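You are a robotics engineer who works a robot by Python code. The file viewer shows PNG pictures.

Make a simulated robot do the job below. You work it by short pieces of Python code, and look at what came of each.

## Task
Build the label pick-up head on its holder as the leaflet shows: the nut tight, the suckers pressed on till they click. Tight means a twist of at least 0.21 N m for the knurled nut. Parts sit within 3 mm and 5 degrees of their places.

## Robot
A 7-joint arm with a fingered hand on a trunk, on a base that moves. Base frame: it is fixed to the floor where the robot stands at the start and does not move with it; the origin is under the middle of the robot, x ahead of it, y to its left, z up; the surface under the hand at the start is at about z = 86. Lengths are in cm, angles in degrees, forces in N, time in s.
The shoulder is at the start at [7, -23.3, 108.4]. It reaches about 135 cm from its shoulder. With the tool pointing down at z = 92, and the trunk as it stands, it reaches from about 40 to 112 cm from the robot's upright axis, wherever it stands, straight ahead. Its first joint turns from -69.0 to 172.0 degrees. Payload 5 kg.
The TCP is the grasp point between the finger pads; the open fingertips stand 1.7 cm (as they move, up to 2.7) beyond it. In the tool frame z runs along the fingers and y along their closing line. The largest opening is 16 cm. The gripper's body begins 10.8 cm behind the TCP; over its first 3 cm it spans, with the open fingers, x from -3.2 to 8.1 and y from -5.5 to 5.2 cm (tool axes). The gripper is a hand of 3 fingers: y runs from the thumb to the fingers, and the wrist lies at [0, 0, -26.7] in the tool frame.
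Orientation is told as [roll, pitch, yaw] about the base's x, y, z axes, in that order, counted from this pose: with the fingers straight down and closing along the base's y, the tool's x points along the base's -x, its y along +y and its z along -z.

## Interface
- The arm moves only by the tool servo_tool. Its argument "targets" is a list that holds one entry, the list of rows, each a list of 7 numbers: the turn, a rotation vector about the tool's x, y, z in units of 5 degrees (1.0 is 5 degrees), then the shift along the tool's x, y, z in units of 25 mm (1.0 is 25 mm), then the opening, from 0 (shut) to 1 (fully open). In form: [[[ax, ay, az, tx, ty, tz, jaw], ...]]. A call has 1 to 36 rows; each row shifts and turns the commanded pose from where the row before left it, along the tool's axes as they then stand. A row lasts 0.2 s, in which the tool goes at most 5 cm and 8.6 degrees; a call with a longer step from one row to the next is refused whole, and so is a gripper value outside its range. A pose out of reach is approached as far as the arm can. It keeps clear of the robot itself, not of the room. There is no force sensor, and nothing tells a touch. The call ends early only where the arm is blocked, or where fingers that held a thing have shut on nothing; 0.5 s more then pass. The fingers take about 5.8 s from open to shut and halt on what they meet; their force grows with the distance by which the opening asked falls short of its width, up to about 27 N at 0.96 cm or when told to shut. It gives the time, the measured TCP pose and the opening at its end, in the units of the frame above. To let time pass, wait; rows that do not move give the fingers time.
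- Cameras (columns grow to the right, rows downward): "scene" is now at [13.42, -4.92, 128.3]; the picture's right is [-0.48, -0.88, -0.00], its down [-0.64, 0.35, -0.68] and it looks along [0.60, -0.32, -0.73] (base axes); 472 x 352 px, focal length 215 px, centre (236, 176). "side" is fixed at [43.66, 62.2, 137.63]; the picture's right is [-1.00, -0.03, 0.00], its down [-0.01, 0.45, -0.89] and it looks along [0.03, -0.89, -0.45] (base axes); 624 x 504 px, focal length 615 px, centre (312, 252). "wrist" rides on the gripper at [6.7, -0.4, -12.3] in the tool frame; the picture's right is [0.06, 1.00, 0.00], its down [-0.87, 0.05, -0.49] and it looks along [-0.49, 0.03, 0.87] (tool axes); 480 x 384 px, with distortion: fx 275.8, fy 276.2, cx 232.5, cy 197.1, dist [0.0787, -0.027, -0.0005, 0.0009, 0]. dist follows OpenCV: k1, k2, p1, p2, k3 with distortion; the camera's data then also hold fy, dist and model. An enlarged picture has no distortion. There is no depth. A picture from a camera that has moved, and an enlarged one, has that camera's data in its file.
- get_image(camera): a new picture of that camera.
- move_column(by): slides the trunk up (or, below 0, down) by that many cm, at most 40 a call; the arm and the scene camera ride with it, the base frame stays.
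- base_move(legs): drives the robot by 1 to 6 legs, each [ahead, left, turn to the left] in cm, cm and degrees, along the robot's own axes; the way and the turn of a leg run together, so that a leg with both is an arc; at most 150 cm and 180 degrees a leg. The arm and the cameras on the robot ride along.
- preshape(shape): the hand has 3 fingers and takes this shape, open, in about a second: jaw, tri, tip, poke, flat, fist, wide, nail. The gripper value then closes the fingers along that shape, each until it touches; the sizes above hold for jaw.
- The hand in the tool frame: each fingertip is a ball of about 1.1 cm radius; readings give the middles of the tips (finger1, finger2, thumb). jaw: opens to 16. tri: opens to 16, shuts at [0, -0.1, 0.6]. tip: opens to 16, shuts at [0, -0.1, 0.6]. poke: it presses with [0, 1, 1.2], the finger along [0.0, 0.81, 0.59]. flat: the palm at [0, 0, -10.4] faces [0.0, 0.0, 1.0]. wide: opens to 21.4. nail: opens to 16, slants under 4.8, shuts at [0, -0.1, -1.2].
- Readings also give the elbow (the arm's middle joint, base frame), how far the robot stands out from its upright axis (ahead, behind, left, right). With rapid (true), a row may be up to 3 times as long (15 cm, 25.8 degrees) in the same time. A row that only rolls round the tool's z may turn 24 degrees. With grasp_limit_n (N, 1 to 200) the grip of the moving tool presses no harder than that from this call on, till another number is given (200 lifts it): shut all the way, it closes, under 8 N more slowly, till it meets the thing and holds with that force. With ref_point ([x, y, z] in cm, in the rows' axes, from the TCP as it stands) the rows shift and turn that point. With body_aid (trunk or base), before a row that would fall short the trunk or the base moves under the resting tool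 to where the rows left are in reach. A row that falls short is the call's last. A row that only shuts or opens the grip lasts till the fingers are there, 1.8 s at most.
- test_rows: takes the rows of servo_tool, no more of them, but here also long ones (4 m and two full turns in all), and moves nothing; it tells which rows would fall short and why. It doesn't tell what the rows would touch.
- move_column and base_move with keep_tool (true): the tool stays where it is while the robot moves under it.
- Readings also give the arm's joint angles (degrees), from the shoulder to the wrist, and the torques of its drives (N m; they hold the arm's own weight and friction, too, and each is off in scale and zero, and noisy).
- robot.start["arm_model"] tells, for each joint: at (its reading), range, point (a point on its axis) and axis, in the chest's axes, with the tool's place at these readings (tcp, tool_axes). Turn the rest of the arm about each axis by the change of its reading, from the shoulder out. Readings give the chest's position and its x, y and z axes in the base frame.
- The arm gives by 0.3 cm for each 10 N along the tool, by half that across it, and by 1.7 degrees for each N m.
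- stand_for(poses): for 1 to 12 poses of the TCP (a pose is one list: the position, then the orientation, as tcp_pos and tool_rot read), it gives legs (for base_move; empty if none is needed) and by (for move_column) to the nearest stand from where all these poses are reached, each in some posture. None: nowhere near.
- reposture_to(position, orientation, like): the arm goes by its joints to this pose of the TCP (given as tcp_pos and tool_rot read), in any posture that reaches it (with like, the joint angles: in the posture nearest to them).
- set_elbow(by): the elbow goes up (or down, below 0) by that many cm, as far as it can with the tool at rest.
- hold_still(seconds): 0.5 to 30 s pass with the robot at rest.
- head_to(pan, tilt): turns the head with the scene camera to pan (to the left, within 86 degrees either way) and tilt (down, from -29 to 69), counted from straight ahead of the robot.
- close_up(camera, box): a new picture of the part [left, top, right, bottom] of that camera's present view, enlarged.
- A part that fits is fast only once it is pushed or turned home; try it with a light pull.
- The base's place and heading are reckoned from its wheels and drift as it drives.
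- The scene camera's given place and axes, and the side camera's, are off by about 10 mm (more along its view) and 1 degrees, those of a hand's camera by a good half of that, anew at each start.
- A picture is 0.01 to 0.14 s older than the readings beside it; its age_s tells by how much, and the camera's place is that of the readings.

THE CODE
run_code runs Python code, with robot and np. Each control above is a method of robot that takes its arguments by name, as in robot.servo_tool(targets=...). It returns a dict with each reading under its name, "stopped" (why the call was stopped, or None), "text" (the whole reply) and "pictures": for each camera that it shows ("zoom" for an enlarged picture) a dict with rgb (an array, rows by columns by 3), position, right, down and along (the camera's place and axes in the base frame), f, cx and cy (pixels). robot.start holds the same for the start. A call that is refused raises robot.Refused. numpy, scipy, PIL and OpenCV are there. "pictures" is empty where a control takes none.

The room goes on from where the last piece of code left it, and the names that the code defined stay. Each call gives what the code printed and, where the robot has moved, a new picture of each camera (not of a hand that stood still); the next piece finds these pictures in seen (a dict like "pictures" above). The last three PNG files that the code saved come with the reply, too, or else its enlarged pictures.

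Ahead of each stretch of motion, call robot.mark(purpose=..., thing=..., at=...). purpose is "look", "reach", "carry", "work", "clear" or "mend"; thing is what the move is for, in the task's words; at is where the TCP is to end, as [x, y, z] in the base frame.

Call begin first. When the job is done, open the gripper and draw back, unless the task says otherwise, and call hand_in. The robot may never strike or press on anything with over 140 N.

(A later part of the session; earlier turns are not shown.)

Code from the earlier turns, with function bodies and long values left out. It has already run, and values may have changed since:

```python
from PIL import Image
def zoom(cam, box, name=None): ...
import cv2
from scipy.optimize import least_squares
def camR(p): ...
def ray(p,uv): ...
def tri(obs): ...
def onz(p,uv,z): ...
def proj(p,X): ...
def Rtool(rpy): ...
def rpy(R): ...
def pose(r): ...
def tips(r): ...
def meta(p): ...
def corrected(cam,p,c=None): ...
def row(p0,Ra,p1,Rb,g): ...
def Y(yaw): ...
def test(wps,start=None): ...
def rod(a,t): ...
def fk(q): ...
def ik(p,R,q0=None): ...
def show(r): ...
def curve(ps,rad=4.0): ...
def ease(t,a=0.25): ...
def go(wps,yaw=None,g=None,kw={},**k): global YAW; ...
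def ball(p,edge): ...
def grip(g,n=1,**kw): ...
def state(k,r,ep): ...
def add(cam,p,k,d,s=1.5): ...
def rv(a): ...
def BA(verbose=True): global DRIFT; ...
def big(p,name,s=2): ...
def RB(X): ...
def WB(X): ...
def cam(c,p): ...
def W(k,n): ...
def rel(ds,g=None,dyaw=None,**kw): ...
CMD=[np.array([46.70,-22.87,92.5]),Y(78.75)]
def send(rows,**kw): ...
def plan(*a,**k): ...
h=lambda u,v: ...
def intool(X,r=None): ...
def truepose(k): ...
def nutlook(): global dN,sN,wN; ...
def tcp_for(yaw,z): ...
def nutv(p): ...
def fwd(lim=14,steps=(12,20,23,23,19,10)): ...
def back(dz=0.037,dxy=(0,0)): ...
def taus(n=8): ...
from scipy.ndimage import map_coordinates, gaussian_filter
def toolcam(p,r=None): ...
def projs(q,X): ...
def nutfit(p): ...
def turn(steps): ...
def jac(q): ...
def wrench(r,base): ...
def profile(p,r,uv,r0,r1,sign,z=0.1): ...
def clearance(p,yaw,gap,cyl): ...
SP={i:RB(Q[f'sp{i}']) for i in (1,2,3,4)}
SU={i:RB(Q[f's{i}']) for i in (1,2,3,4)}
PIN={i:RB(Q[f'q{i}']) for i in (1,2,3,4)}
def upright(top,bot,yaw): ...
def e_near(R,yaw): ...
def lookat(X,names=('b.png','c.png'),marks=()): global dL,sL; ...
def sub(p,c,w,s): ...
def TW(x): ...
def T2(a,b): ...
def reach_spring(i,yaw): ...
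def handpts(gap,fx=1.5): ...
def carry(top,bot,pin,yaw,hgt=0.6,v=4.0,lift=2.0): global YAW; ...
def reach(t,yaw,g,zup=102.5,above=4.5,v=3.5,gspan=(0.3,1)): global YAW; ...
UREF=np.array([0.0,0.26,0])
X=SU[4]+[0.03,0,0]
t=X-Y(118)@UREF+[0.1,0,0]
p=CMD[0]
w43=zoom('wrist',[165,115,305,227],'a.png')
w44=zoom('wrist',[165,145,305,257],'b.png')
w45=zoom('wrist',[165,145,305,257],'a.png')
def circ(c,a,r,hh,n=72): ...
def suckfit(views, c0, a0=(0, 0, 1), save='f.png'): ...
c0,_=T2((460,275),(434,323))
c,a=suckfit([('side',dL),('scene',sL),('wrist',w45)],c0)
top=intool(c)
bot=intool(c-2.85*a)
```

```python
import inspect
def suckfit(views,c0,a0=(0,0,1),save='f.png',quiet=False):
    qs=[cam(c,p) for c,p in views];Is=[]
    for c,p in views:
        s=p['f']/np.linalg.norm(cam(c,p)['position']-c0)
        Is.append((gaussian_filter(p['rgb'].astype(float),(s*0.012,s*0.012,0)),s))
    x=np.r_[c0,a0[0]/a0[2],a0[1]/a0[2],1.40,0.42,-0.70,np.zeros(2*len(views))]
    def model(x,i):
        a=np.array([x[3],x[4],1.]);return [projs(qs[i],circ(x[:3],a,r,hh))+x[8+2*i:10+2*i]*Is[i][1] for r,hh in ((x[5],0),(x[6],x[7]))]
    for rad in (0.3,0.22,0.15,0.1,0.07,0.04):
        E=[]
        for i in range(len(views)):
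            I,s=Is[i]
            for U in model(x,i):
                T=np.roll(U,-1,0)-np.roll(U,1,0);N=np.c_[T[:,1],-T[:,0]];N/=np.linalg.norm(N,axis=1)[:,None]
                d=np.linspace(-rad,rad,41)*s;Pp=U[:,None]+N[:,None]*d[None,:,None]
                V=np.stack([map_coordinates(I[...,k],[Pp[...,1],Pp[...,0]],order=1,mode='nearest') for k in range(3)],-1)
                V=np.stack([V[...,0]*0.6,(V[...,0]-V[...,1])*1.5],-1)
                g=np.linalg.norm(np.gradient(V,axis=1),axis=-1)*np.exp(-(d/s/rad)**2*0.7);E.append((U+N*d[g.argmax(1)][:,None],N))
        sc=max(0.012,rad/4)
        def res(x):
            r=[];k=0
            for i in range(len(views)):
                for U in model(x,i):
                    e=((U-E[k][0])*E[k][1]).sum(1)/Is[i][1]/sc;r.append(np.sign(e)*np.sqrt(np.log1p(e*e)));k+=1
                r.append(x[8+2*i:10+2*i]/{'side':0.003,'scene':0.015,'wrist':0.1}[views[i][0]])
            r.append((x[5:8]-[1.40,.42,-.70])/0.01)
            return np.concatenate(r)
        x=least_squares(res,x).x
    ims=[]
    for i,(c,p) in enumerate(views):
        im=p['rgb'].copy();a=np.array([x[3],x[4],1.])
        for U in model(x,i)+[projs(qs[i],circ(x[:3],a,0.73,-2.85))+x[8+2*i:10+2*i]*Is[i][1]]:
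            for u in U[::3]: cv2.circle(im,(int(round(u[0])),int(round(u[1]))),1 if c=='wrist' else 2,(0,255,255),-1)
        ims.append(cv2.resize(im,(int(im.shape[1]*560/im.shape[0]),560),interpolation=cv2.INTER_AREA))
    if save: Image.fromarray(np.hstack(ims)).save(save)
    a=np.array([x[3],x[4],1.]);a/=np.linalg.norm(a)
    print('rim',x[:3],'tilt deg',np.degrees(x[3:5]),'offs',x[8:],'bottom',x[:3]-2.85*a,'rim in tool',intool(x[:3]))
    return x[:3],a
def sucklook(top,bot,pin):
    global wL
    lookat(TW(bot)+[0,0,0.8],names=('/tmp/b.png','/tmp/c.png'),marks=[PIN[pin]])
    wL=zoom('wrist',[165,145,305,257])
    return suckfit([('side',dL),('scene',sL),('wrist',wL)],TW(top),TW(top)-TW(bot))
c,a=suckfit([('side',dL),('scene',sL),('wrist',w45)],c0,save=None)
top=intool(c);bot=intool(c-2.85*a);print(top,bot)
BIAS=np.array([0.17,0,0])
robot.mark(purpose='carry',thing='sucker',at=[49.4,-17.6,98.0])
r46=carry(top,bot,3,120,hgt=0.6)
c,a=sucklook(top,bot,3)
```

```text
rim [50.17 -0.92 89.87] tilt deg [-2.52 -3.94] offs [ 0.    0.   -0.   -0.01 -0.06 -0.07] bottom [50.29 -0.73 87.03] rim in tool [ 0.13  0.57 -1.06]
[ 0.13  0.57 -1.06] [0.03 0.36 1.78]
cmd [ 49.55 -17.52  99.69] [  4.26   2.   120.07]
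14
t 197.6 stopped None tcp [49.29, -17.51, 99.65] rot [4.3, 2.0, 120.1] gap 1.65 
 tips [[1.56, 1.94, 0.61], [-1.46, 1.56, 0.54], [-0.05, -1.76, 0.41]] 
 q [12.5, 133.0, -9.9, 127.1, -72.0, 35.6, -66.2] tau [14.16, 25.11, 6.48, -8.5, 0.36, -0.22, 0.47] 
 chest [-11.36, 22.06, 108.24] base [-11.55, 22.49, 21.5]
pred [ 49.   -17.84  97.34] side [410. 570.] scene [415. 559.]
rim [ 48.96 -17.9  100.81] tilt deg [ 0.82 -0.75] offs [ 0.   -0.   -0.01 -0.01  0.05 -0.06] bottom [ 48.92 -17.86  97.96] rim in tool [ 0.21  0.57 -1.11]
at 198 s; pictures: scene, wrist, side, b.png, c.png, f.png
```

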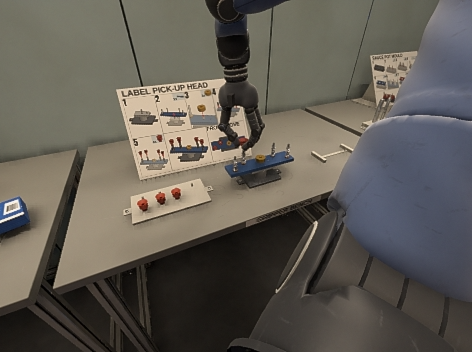

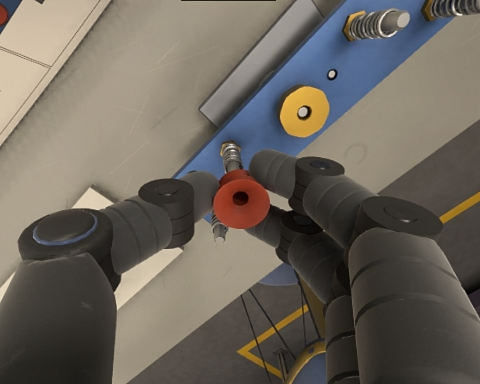

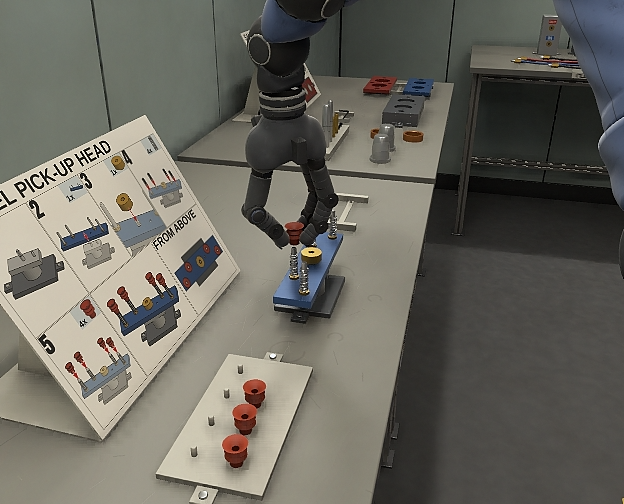

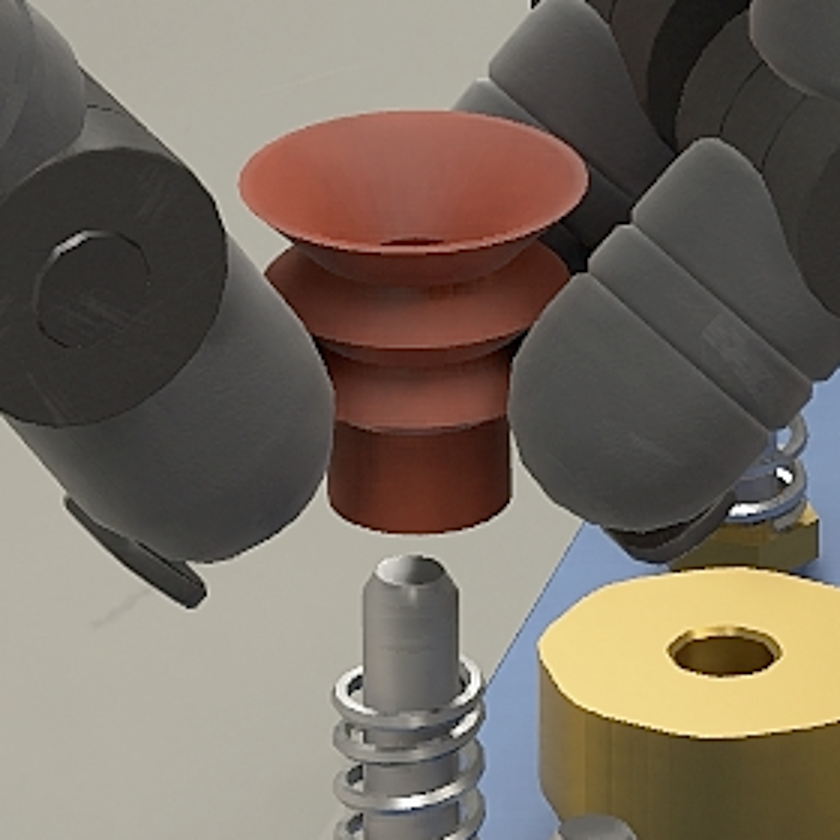

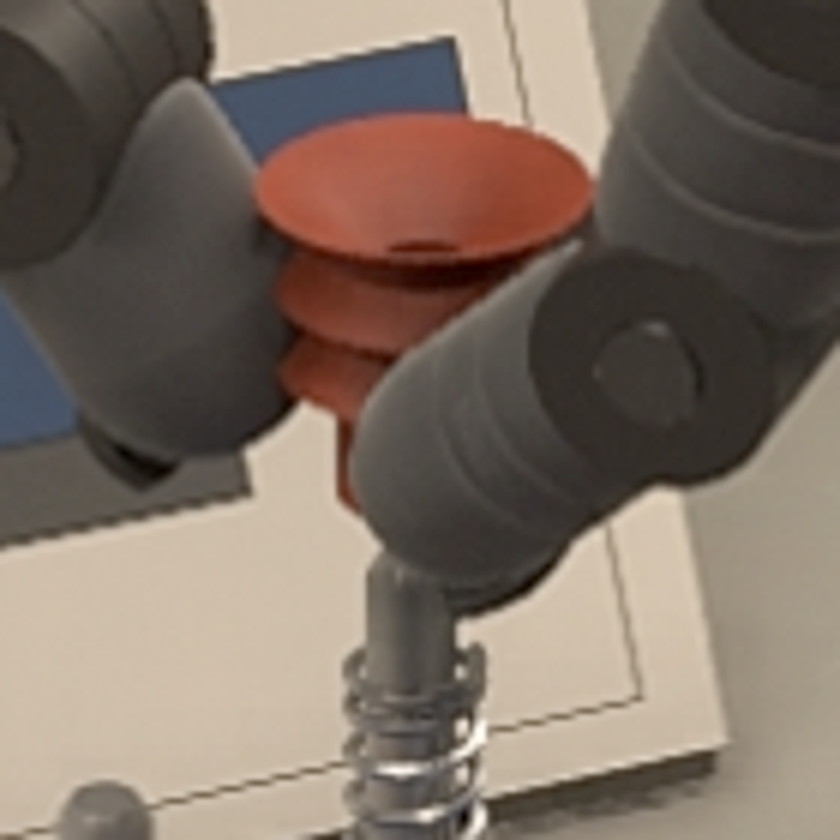

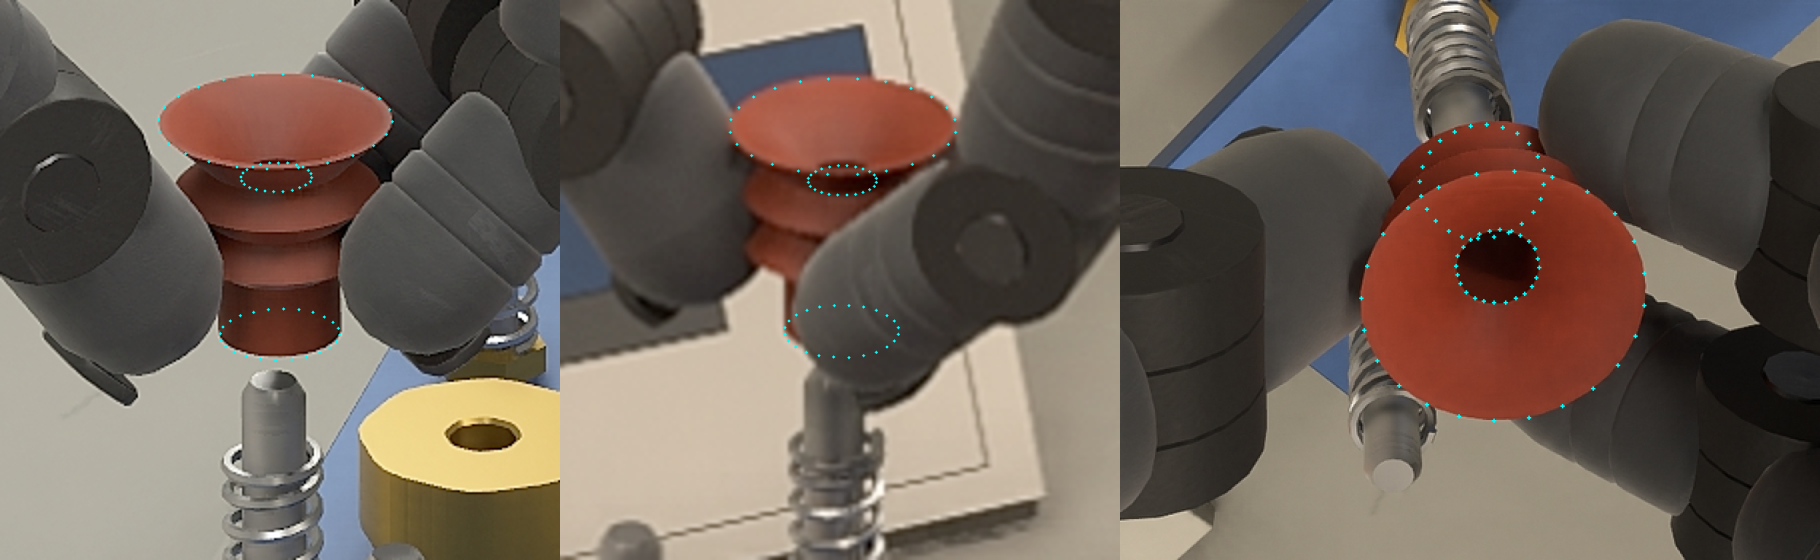

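```python
def force(r,base):
    J=jac(r['joint angles'])[:3];w=1/np.array([1.0,1.0,.7,.45,.12,.1,.08])
    F=np.linalg.lstsq(J.T*w[:,None],(np.array(r['joint torques'])-base['joint torques'])*w,rcond=None)[0]
    return np.array(r['chest axes']).T@F
top=intool(c);bot=intool(c-2.8*a)
robot.mark(purpose='work',thing='sucker',at=[49.4,-17.5,97.8])
r47=rel([[0.05,0.03,-0.2],[0,0,-0.25],[0,0,-0.25],[0,0,-0.3],[0,0,-0.3]]);print('F',force(r47,r46))
c,a=sucklook(top,bot,3)
```

```text
cmd [ 49.6  -17.49  98.39] [  4.26   2.   120.07]
t 198.9 stopped None tcp [49.29, -17.45, 98.31] rot [4.2, 2.0, 120.1] gap 1.65 
 tips [[1.56, 1.94, 0.61], [-1.46, 1.56, 0.54], [-0.05, -1.76, 0.41]] 
 q [12.2, 132.1, -10.3, 127.7, -71.5, 34.2, -65.4] tau [14.24, 24.81, 6.1, -7.81, 0.31, -0.15, 0.41] 
 chest [-11.35, 22.06, 108.24] base [-11.55, 22.49, 21.5]
F [-0.41 -0.03 -1.17]
pred [ 49.   -17.84  97.34] side [413. 432.] scene [418. 432.]
rim [ 48.98 -17.81  99.55] tilt deg [ 0.36 -0.53] offs [ 0.    0.   -0.   -0.02 -0.14 -0.06] bottom [ 48.96 -17.78  96.7 ] rim in tool [ 0.2   0.54 -1.2 ]
at 199 s; pictures: scene, wrist, side, b.png, c.png, f.png
```

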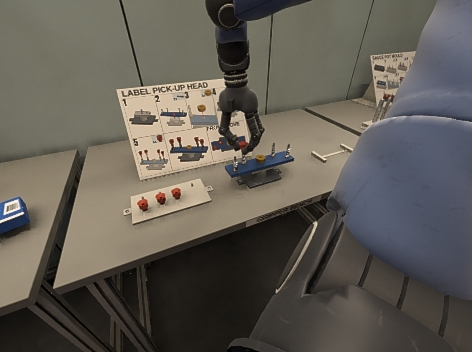

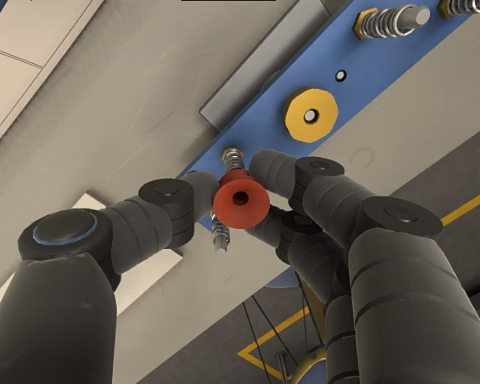

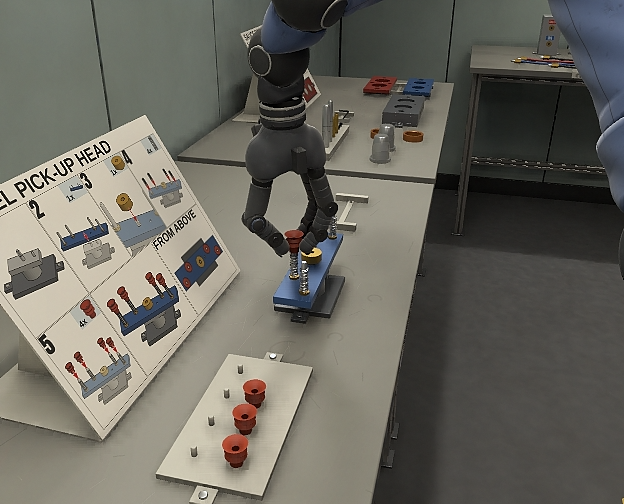

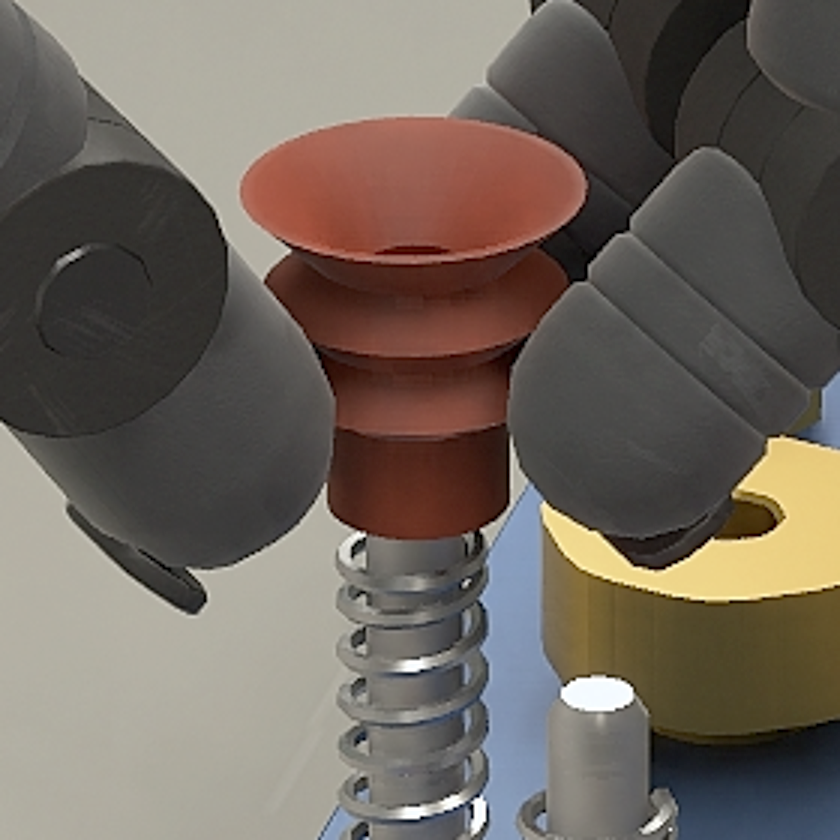

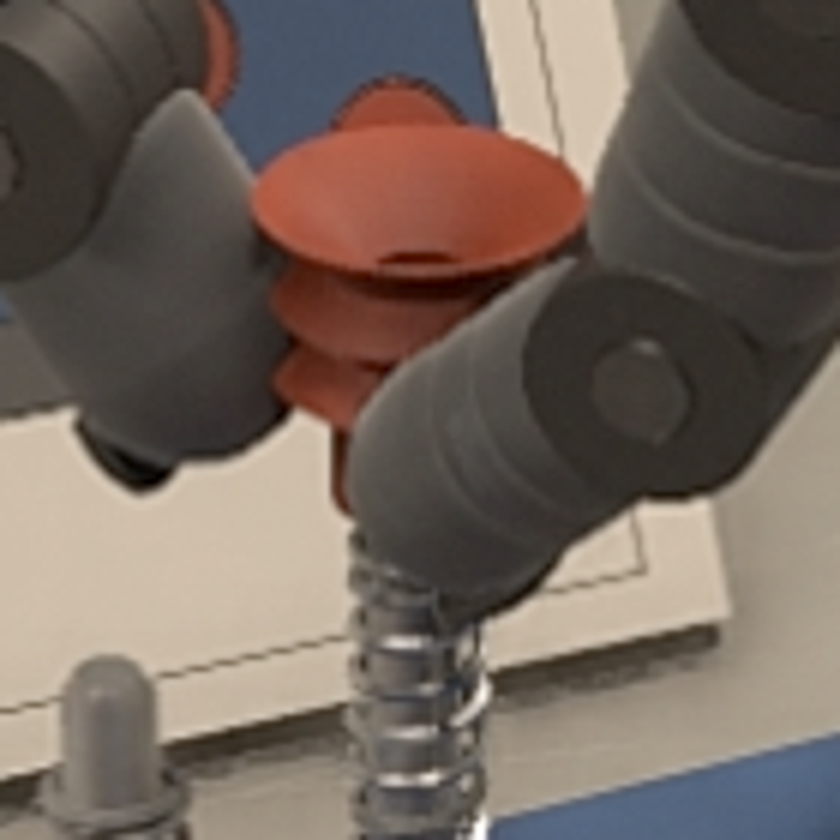

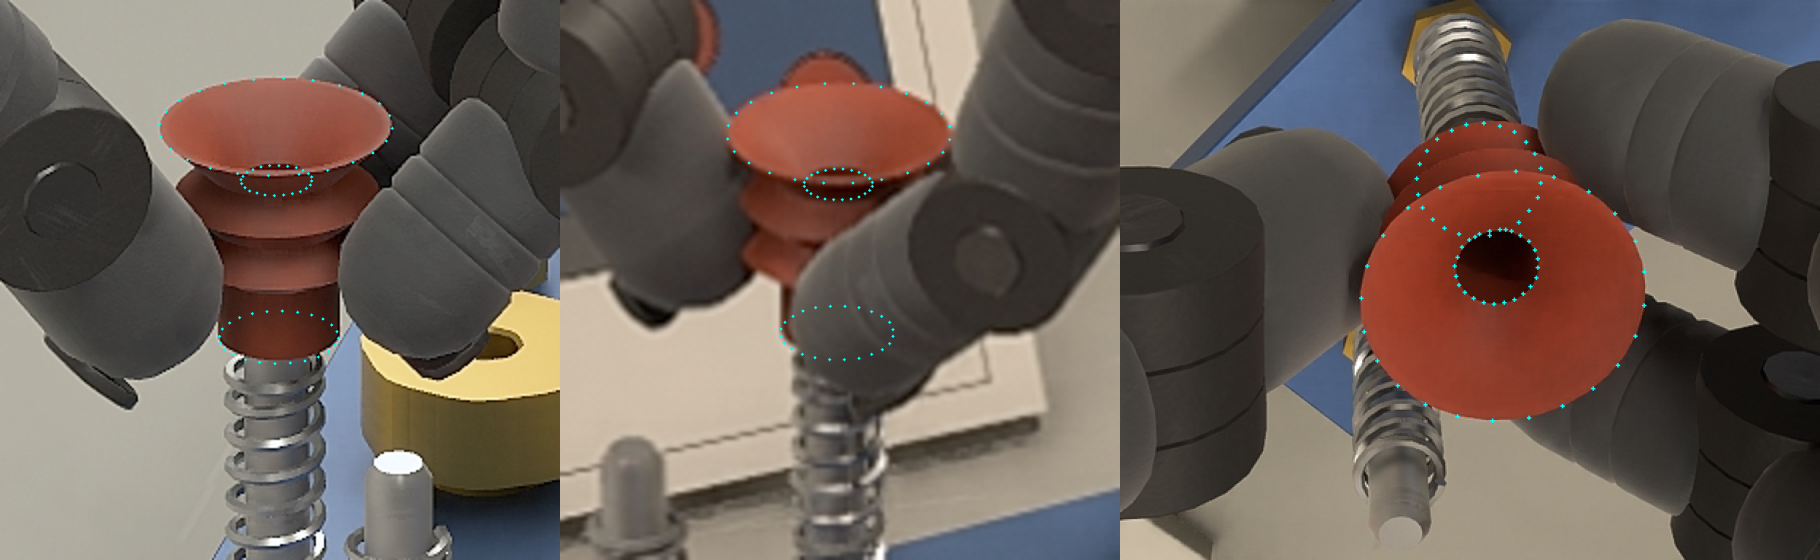

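```python
r48=rel([[0,0,-0.2],[0,0,-0.2],[0,0,-0.2],[0,0,-0.15]],grasp_limit_n=24);print('F',force(r48,r47))
c,a=sucklook(top,bot,3)
```

```text
cmd [ 49.6  -17.49  97.64] [  4.26   2.   120.07]
t 200.0 stopped None tcp [49.32, -17.43, 98.17] rot [4.2, 2.0, 120.1] gap 1.62 
 tips [[1.51, 1.86, 0.47], [-1.46, 1.56, 0.54], [0.06, -1.59, 0.27]] 
 q [11.9, 131.7, -10.4, 127.7, -71.4, 33.8, -65.3] tau [8.5, 21.61, 4.77, -6.04, 1.38, -0.67, 0.42] 
 chest [-11.42, 22.16, 108.22] base [-11.56, 22.49, 21.5]
F [  3.08   0.99 -10.85]
pred [ 49.   -17.84  97.34] side [416. 417.] scene [426. 418.]
rim [ 48.99 -17.79  99.26] tilt deg [-0.07  0.14] offs [ 0.    0.   -0.01 -0.02 -0.03 -0.03] bottom [ 48.99 -17.8   96.41] rim in tool [ 0.19  0.55 -1.04]
at 200 s; pictures: scene, wrist, side, b.png, c.png, f.png
```

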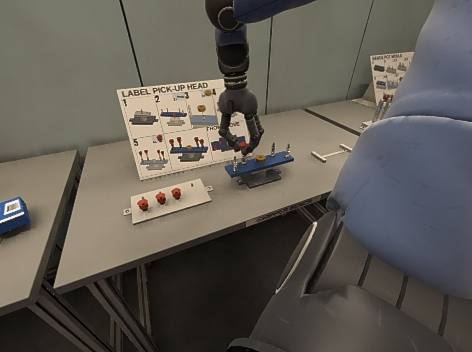

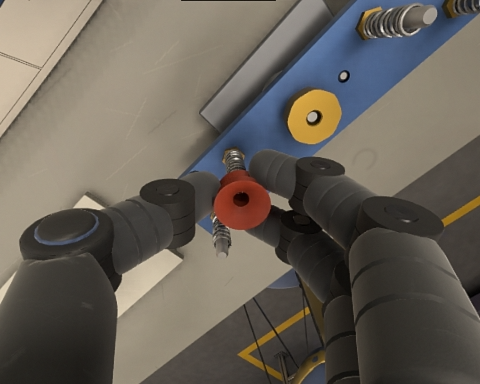

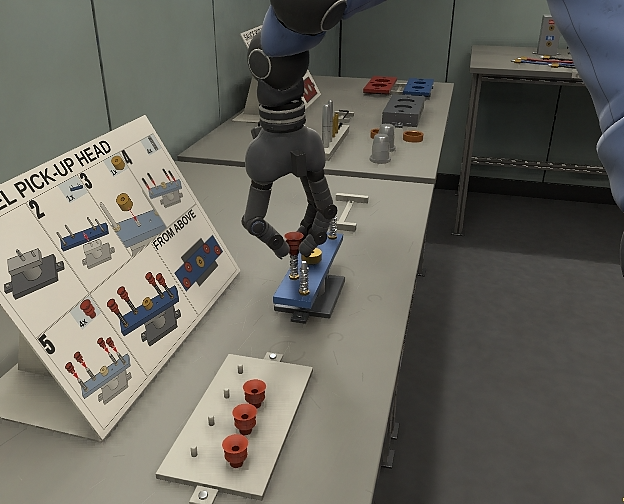

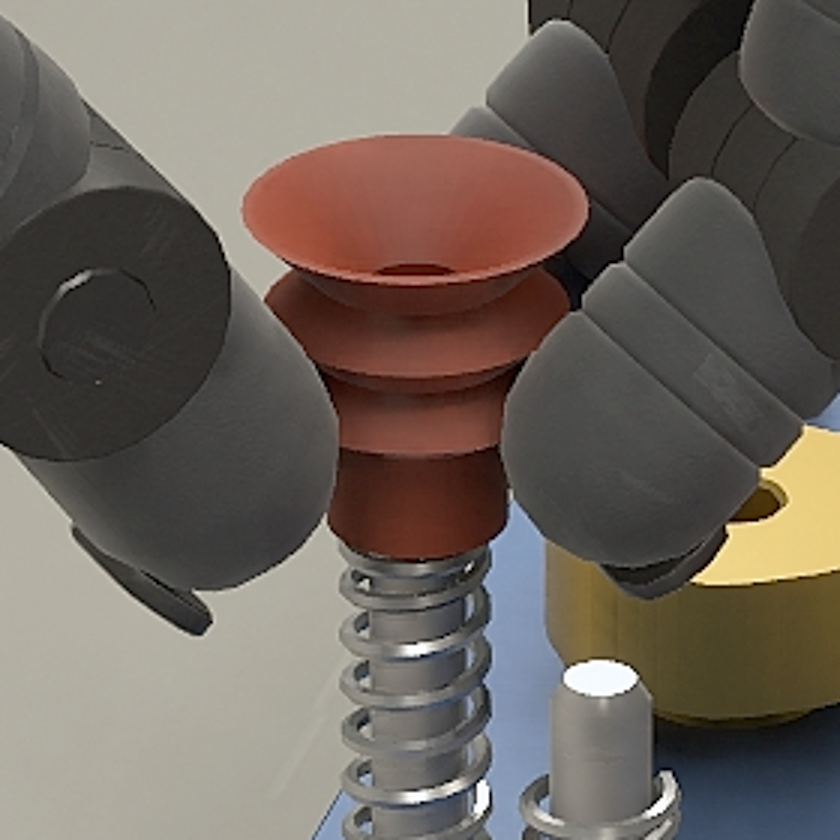

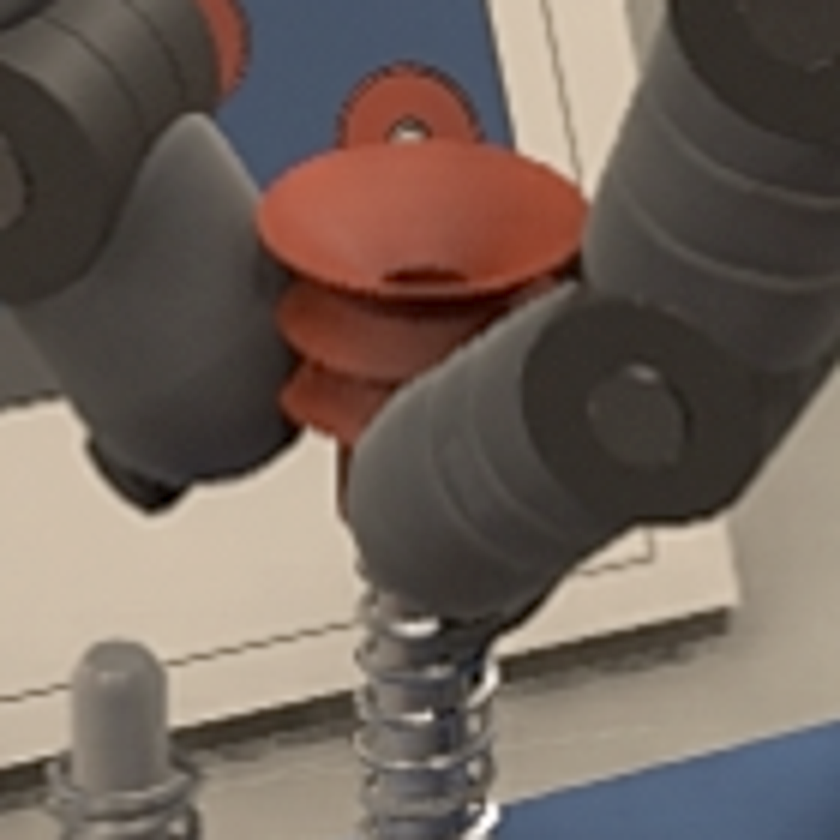

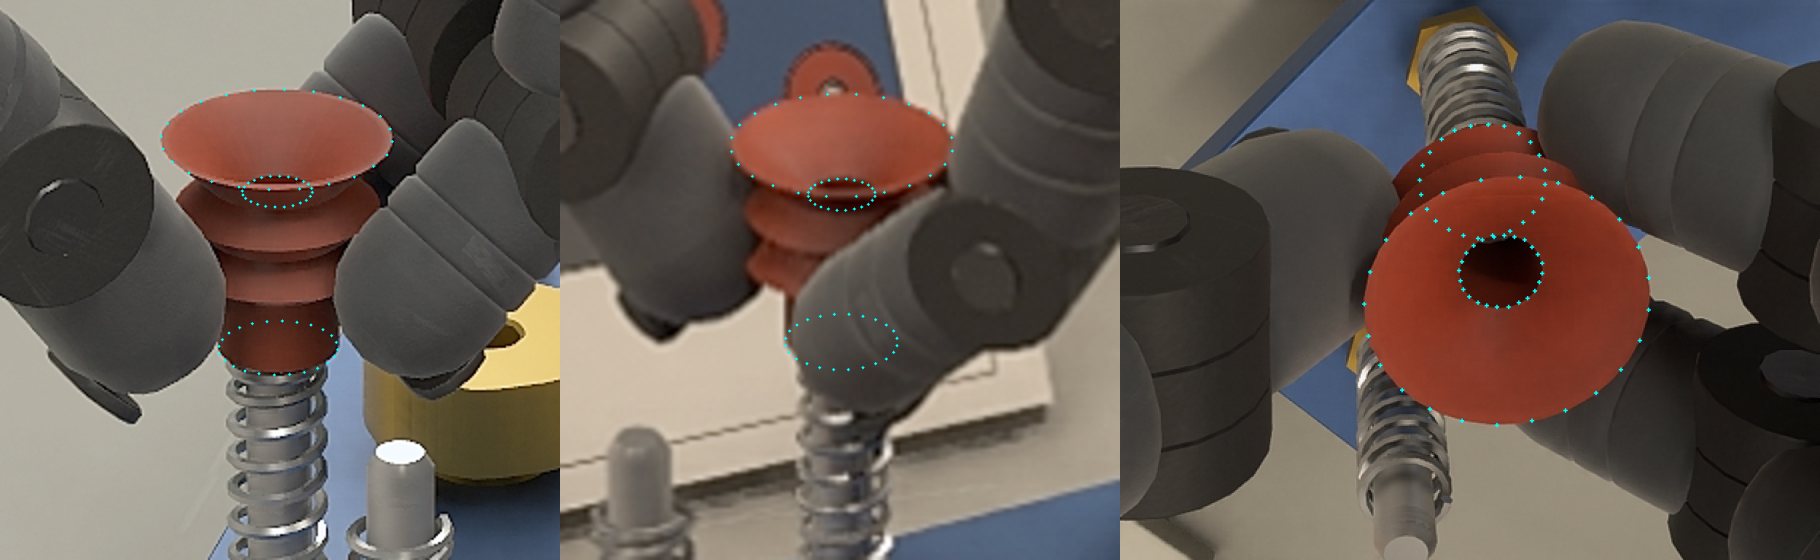

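```python
r49=rel([[0,0,-0.2],[0,0,-0.2]]);print('F',force(r49,r47))
c,a=sucklook(top,bot,3)
```

```text
cmd [ 49.6  -17.49  97.24] [  4.26   2.   120.07]
t 200.9 stopped None tcp [49.4, -17.37, 97.84] rot [4.1, 2.3, 120.2] gap 1.75 
 tips [[1.51, 1.86, 0.47], [-1.46, 1.56, 0.54], [0.06, -1.59, 0.27]] 
 q [11.8, 131.7, -10.4, 127.8, -71.3, 33.6, -65.2] tau [5.3, 19.86, 2.86, -2.97, 1.22, 0.09, 0.44] 
 chest [-11.44, 22.18, 108.22] base [-11.55, 22.49, 21.5]
F [  0.2    1.78 -16.98]
pred [ 49.   -17.84  97.34] side [428. 378.] scene [438. 388.]
rim [ 48.99 -17.8   99.25] tilt deg [0.08 0.06] offs [ 0.    0.   -0.01 -0.02 -0.12 -0.11] bottom [ 48.98 -17.8   96.4 ] rim in tool [ 0.22  0.67 -1.36]
at 201 s; pictures: scene, wrist, side, b.png, c.png, f.png
```

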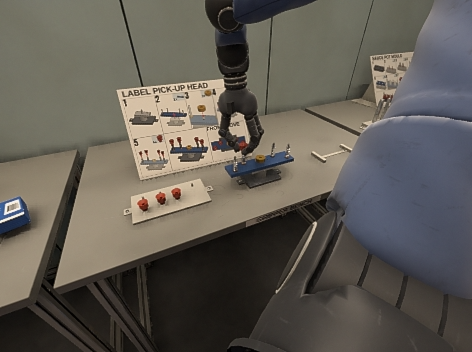

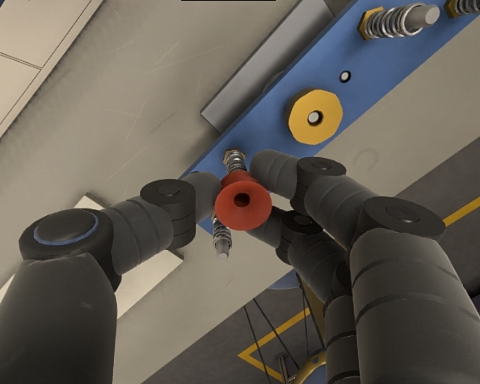

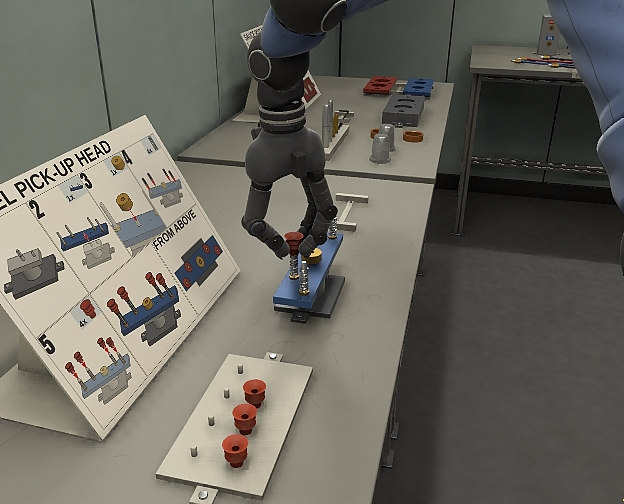

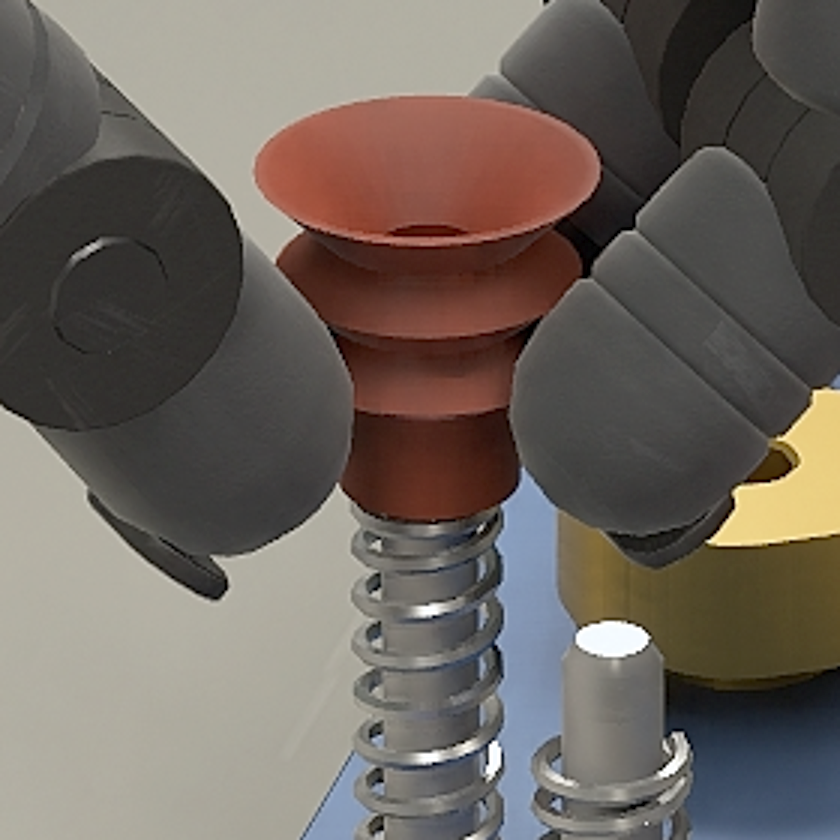

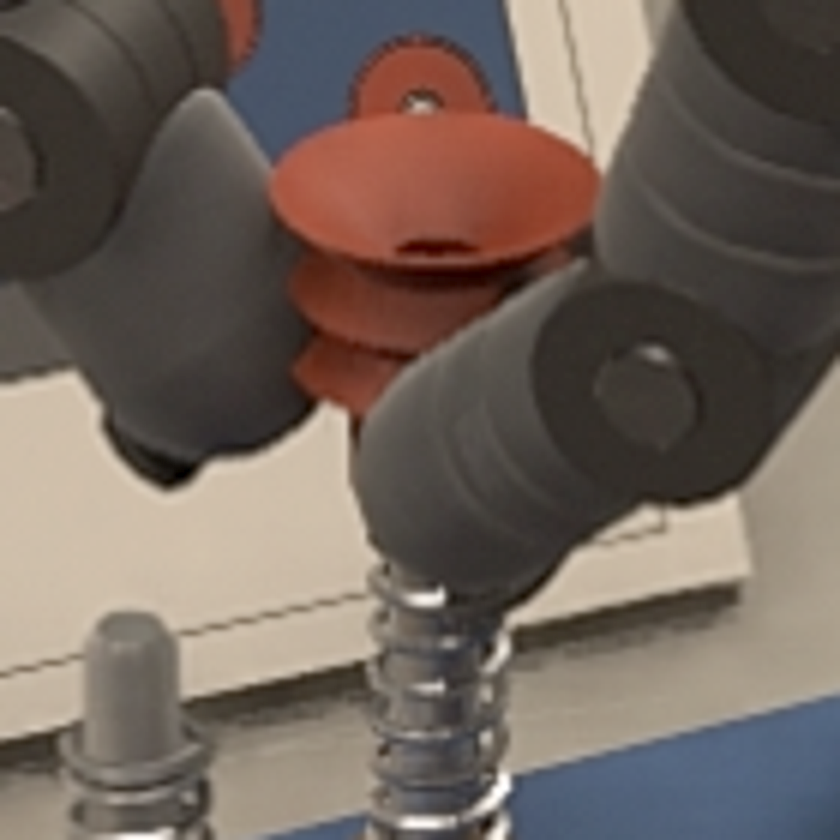

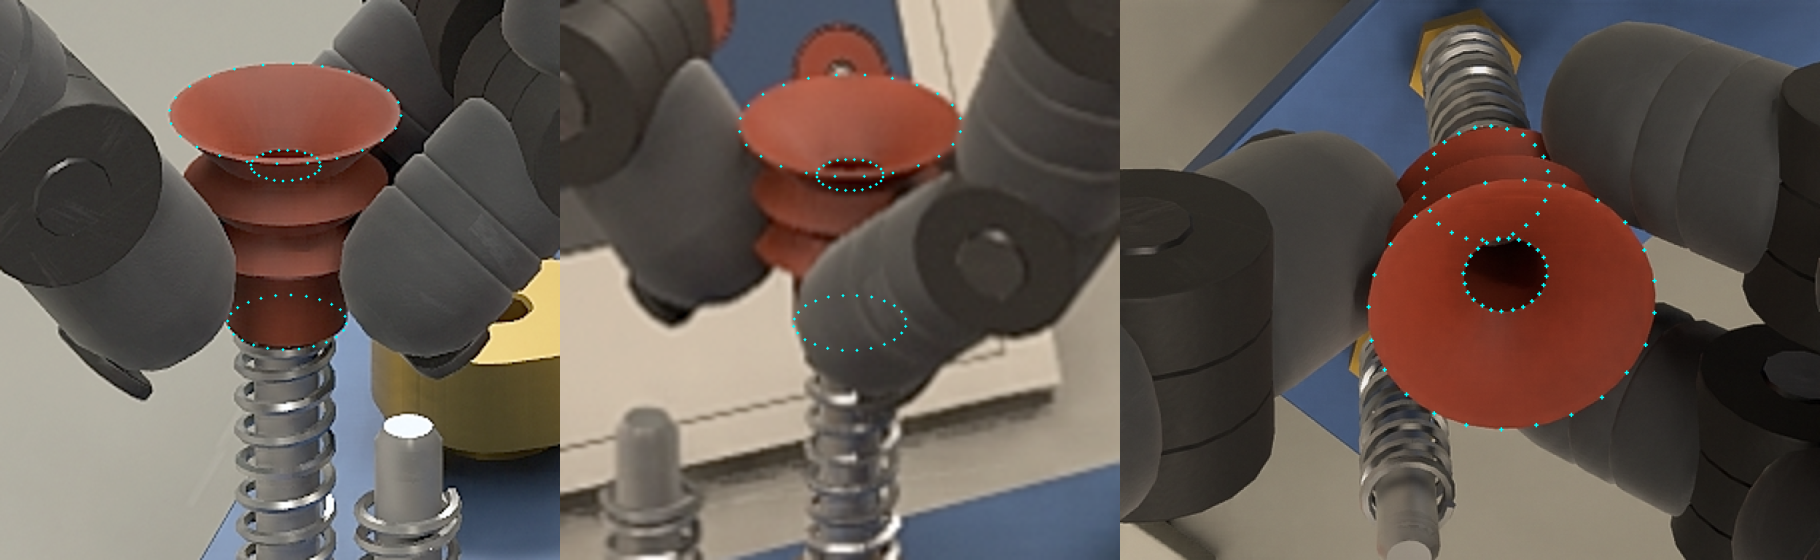

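```python
r50=rel([[0,0,0.4],[0,0,0.4],[0,0,0.25]]);print('F',force(r50,r47))
c,a=sucklook(top,bot,3)
```

```text
cmd [ 49.6  -17.49  98.29] [  4.26   2.   120.07]
t 201.8 stopped None tcp [49.38, -17.32, 98.16] rot [4.3, 2.0, 120.2] gap 1.71 
 tips [[1.52, 1.98, 0.65], [-1.46, 1.56, 0.54], [0.06, -1.59, 0.27]] 
 q [12.0, 131.9, -10.3, 127.8, -71.5, 33.9, -65.2] tau [17.46, 26.84, 7.92, -8.07, 0.03, 0.05, 0.41] 
 chest [-11.24, 22.24, 108.24] base [-11.55, 22.49, 21.5]
F [-1.06  0.18  5.33]
pred [ 49.   -17.84  97.34] side [425. 408.] scene [441. 416.]
rim [ 48.99 -17.79  99.26] tilt deg [-0.19  0.22] offs [ 0.    0.   -0.   -0.03 -0.01 -0.09] bottom [ 49.   -17.8   96.41] rim in tool [ 0.25  0.66 -1.05]
at 202 s; pictures: scene, wrist, side, b.png, c.png, f.png
```

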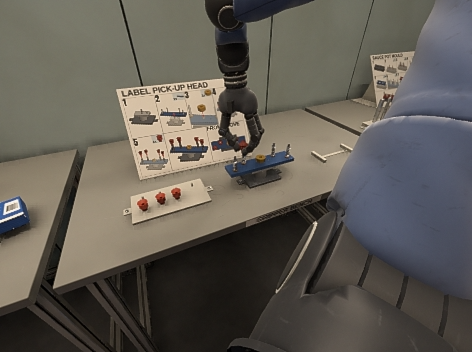

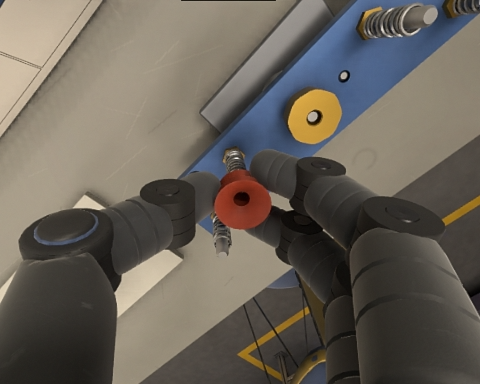

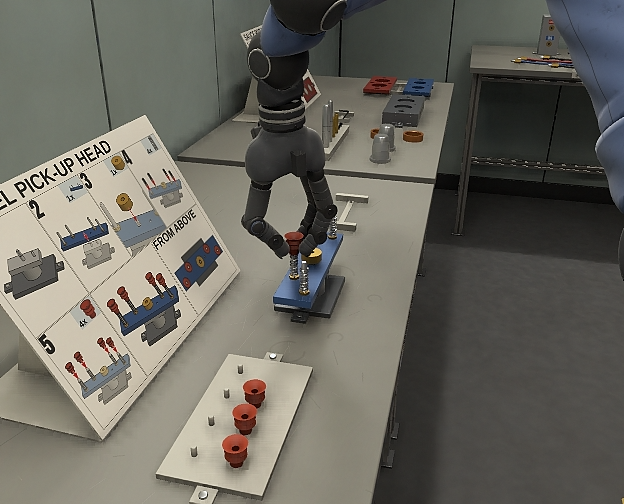

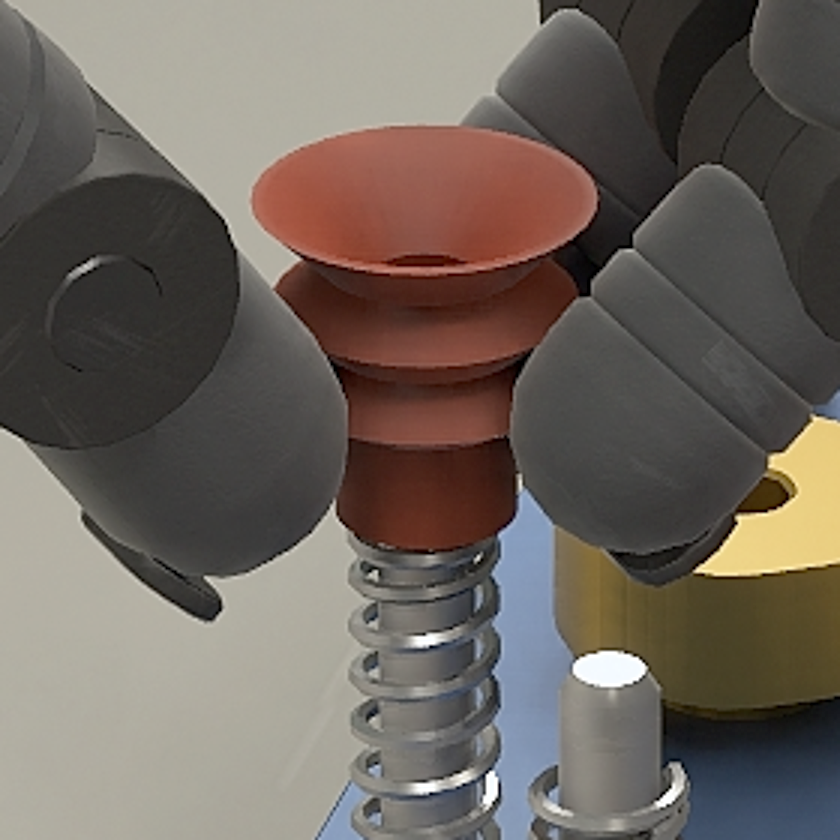

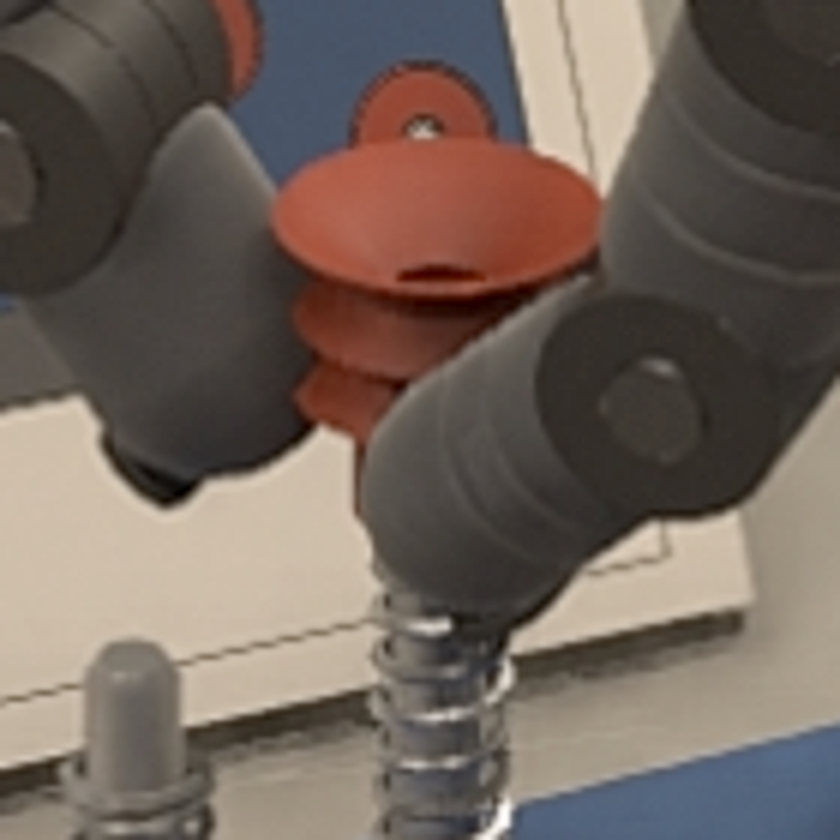

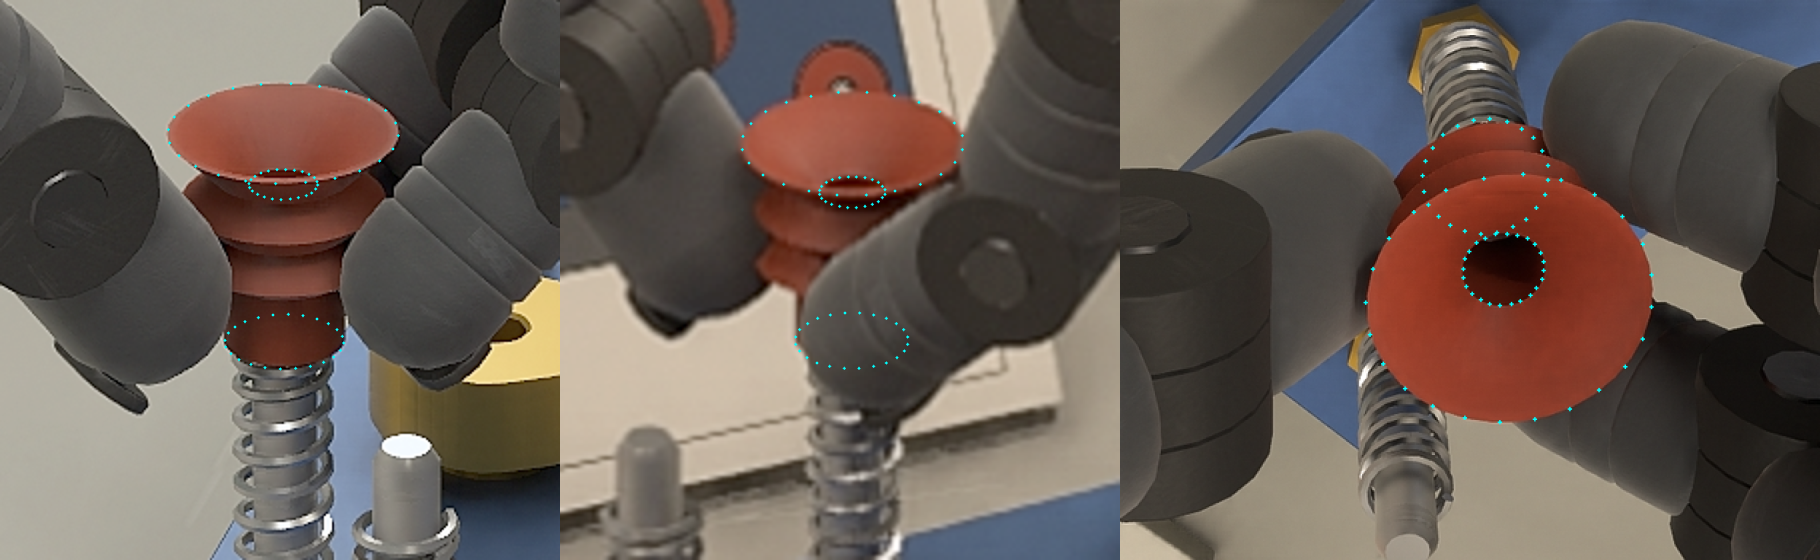

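```python
robot.mark(purpose='clear',thing='sucker',at=[49.6,-17.5,103])
r=grip(0.24)
UREF=np.array([0.1,0.36,0])
def reach_sucker(i,yaw,v=3.5):
    t=SU[i]-Y(yaw)@UREF+[0.17,-0.02,0];t[2]=88.84
    robot.mark(purpose='reach',thing='sucker',at=[float(a) for a in t])
    r=reach(t,yaw,0.22,zup=105,above=5,v=v)
    w=zoom('wrist',[165,145,305,257],'a.png');print(proj(cam('wrist',w),SU[i]),intool(SU[i]));return w
w51=reach_sucker(3,115)
d51=zoom('side',[250,195,385,304],'b.png')
```

```text
cmd [ 49.6  -17.49  98.29] [  4.26   2.   120.07]
t 203.2 stopped None tcp [49.28, -17.37, 98.11] rot [4.3, 2.0, 120.1] gap 3.9 
 tips [[1.57, 2.98, 0.59], [-1.48, 2.91, 0.62], [-0.02, -3.11, 0.35]] 
 q [12.0, 131.9, -10.2, 127.8, -71.5, 34.0, -65.2] tau [14.72, 24.29, 6.82, -8.06, 0.41, -0.25, 0.38] 
 chest [-11.28, 22.27, 108.27] base [-11.55, 22.49, 21.5]
cmd [52.77  4.73 88.84] [  0.   0. 115.]
18
t 207.2 stopped None tcp [52.6, 4.61, 88.65] rot [0.1, 0.2, 115.2] gap 3.37 
 tips [[1.54, 2.79, 0.62], [-1.49, 2.77, 0.72], [0.03, -2.94, 0.45]] 
 q [-18.3, 132.5, 18.0, 133.2, -57.3, 24.1, -29.9] tau [34.83, 18.89, 6.33, -6.12, 0.53, -0.28, 0.41] 
 chest [-11.26, 22.31, 108.27] base [-11.55, 22.49, 21.5]
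[252.98 205.07] [-0.02  0.3  -1.03]
at 207 s; pictures: scene, wrist, side, a.png, b.png
```

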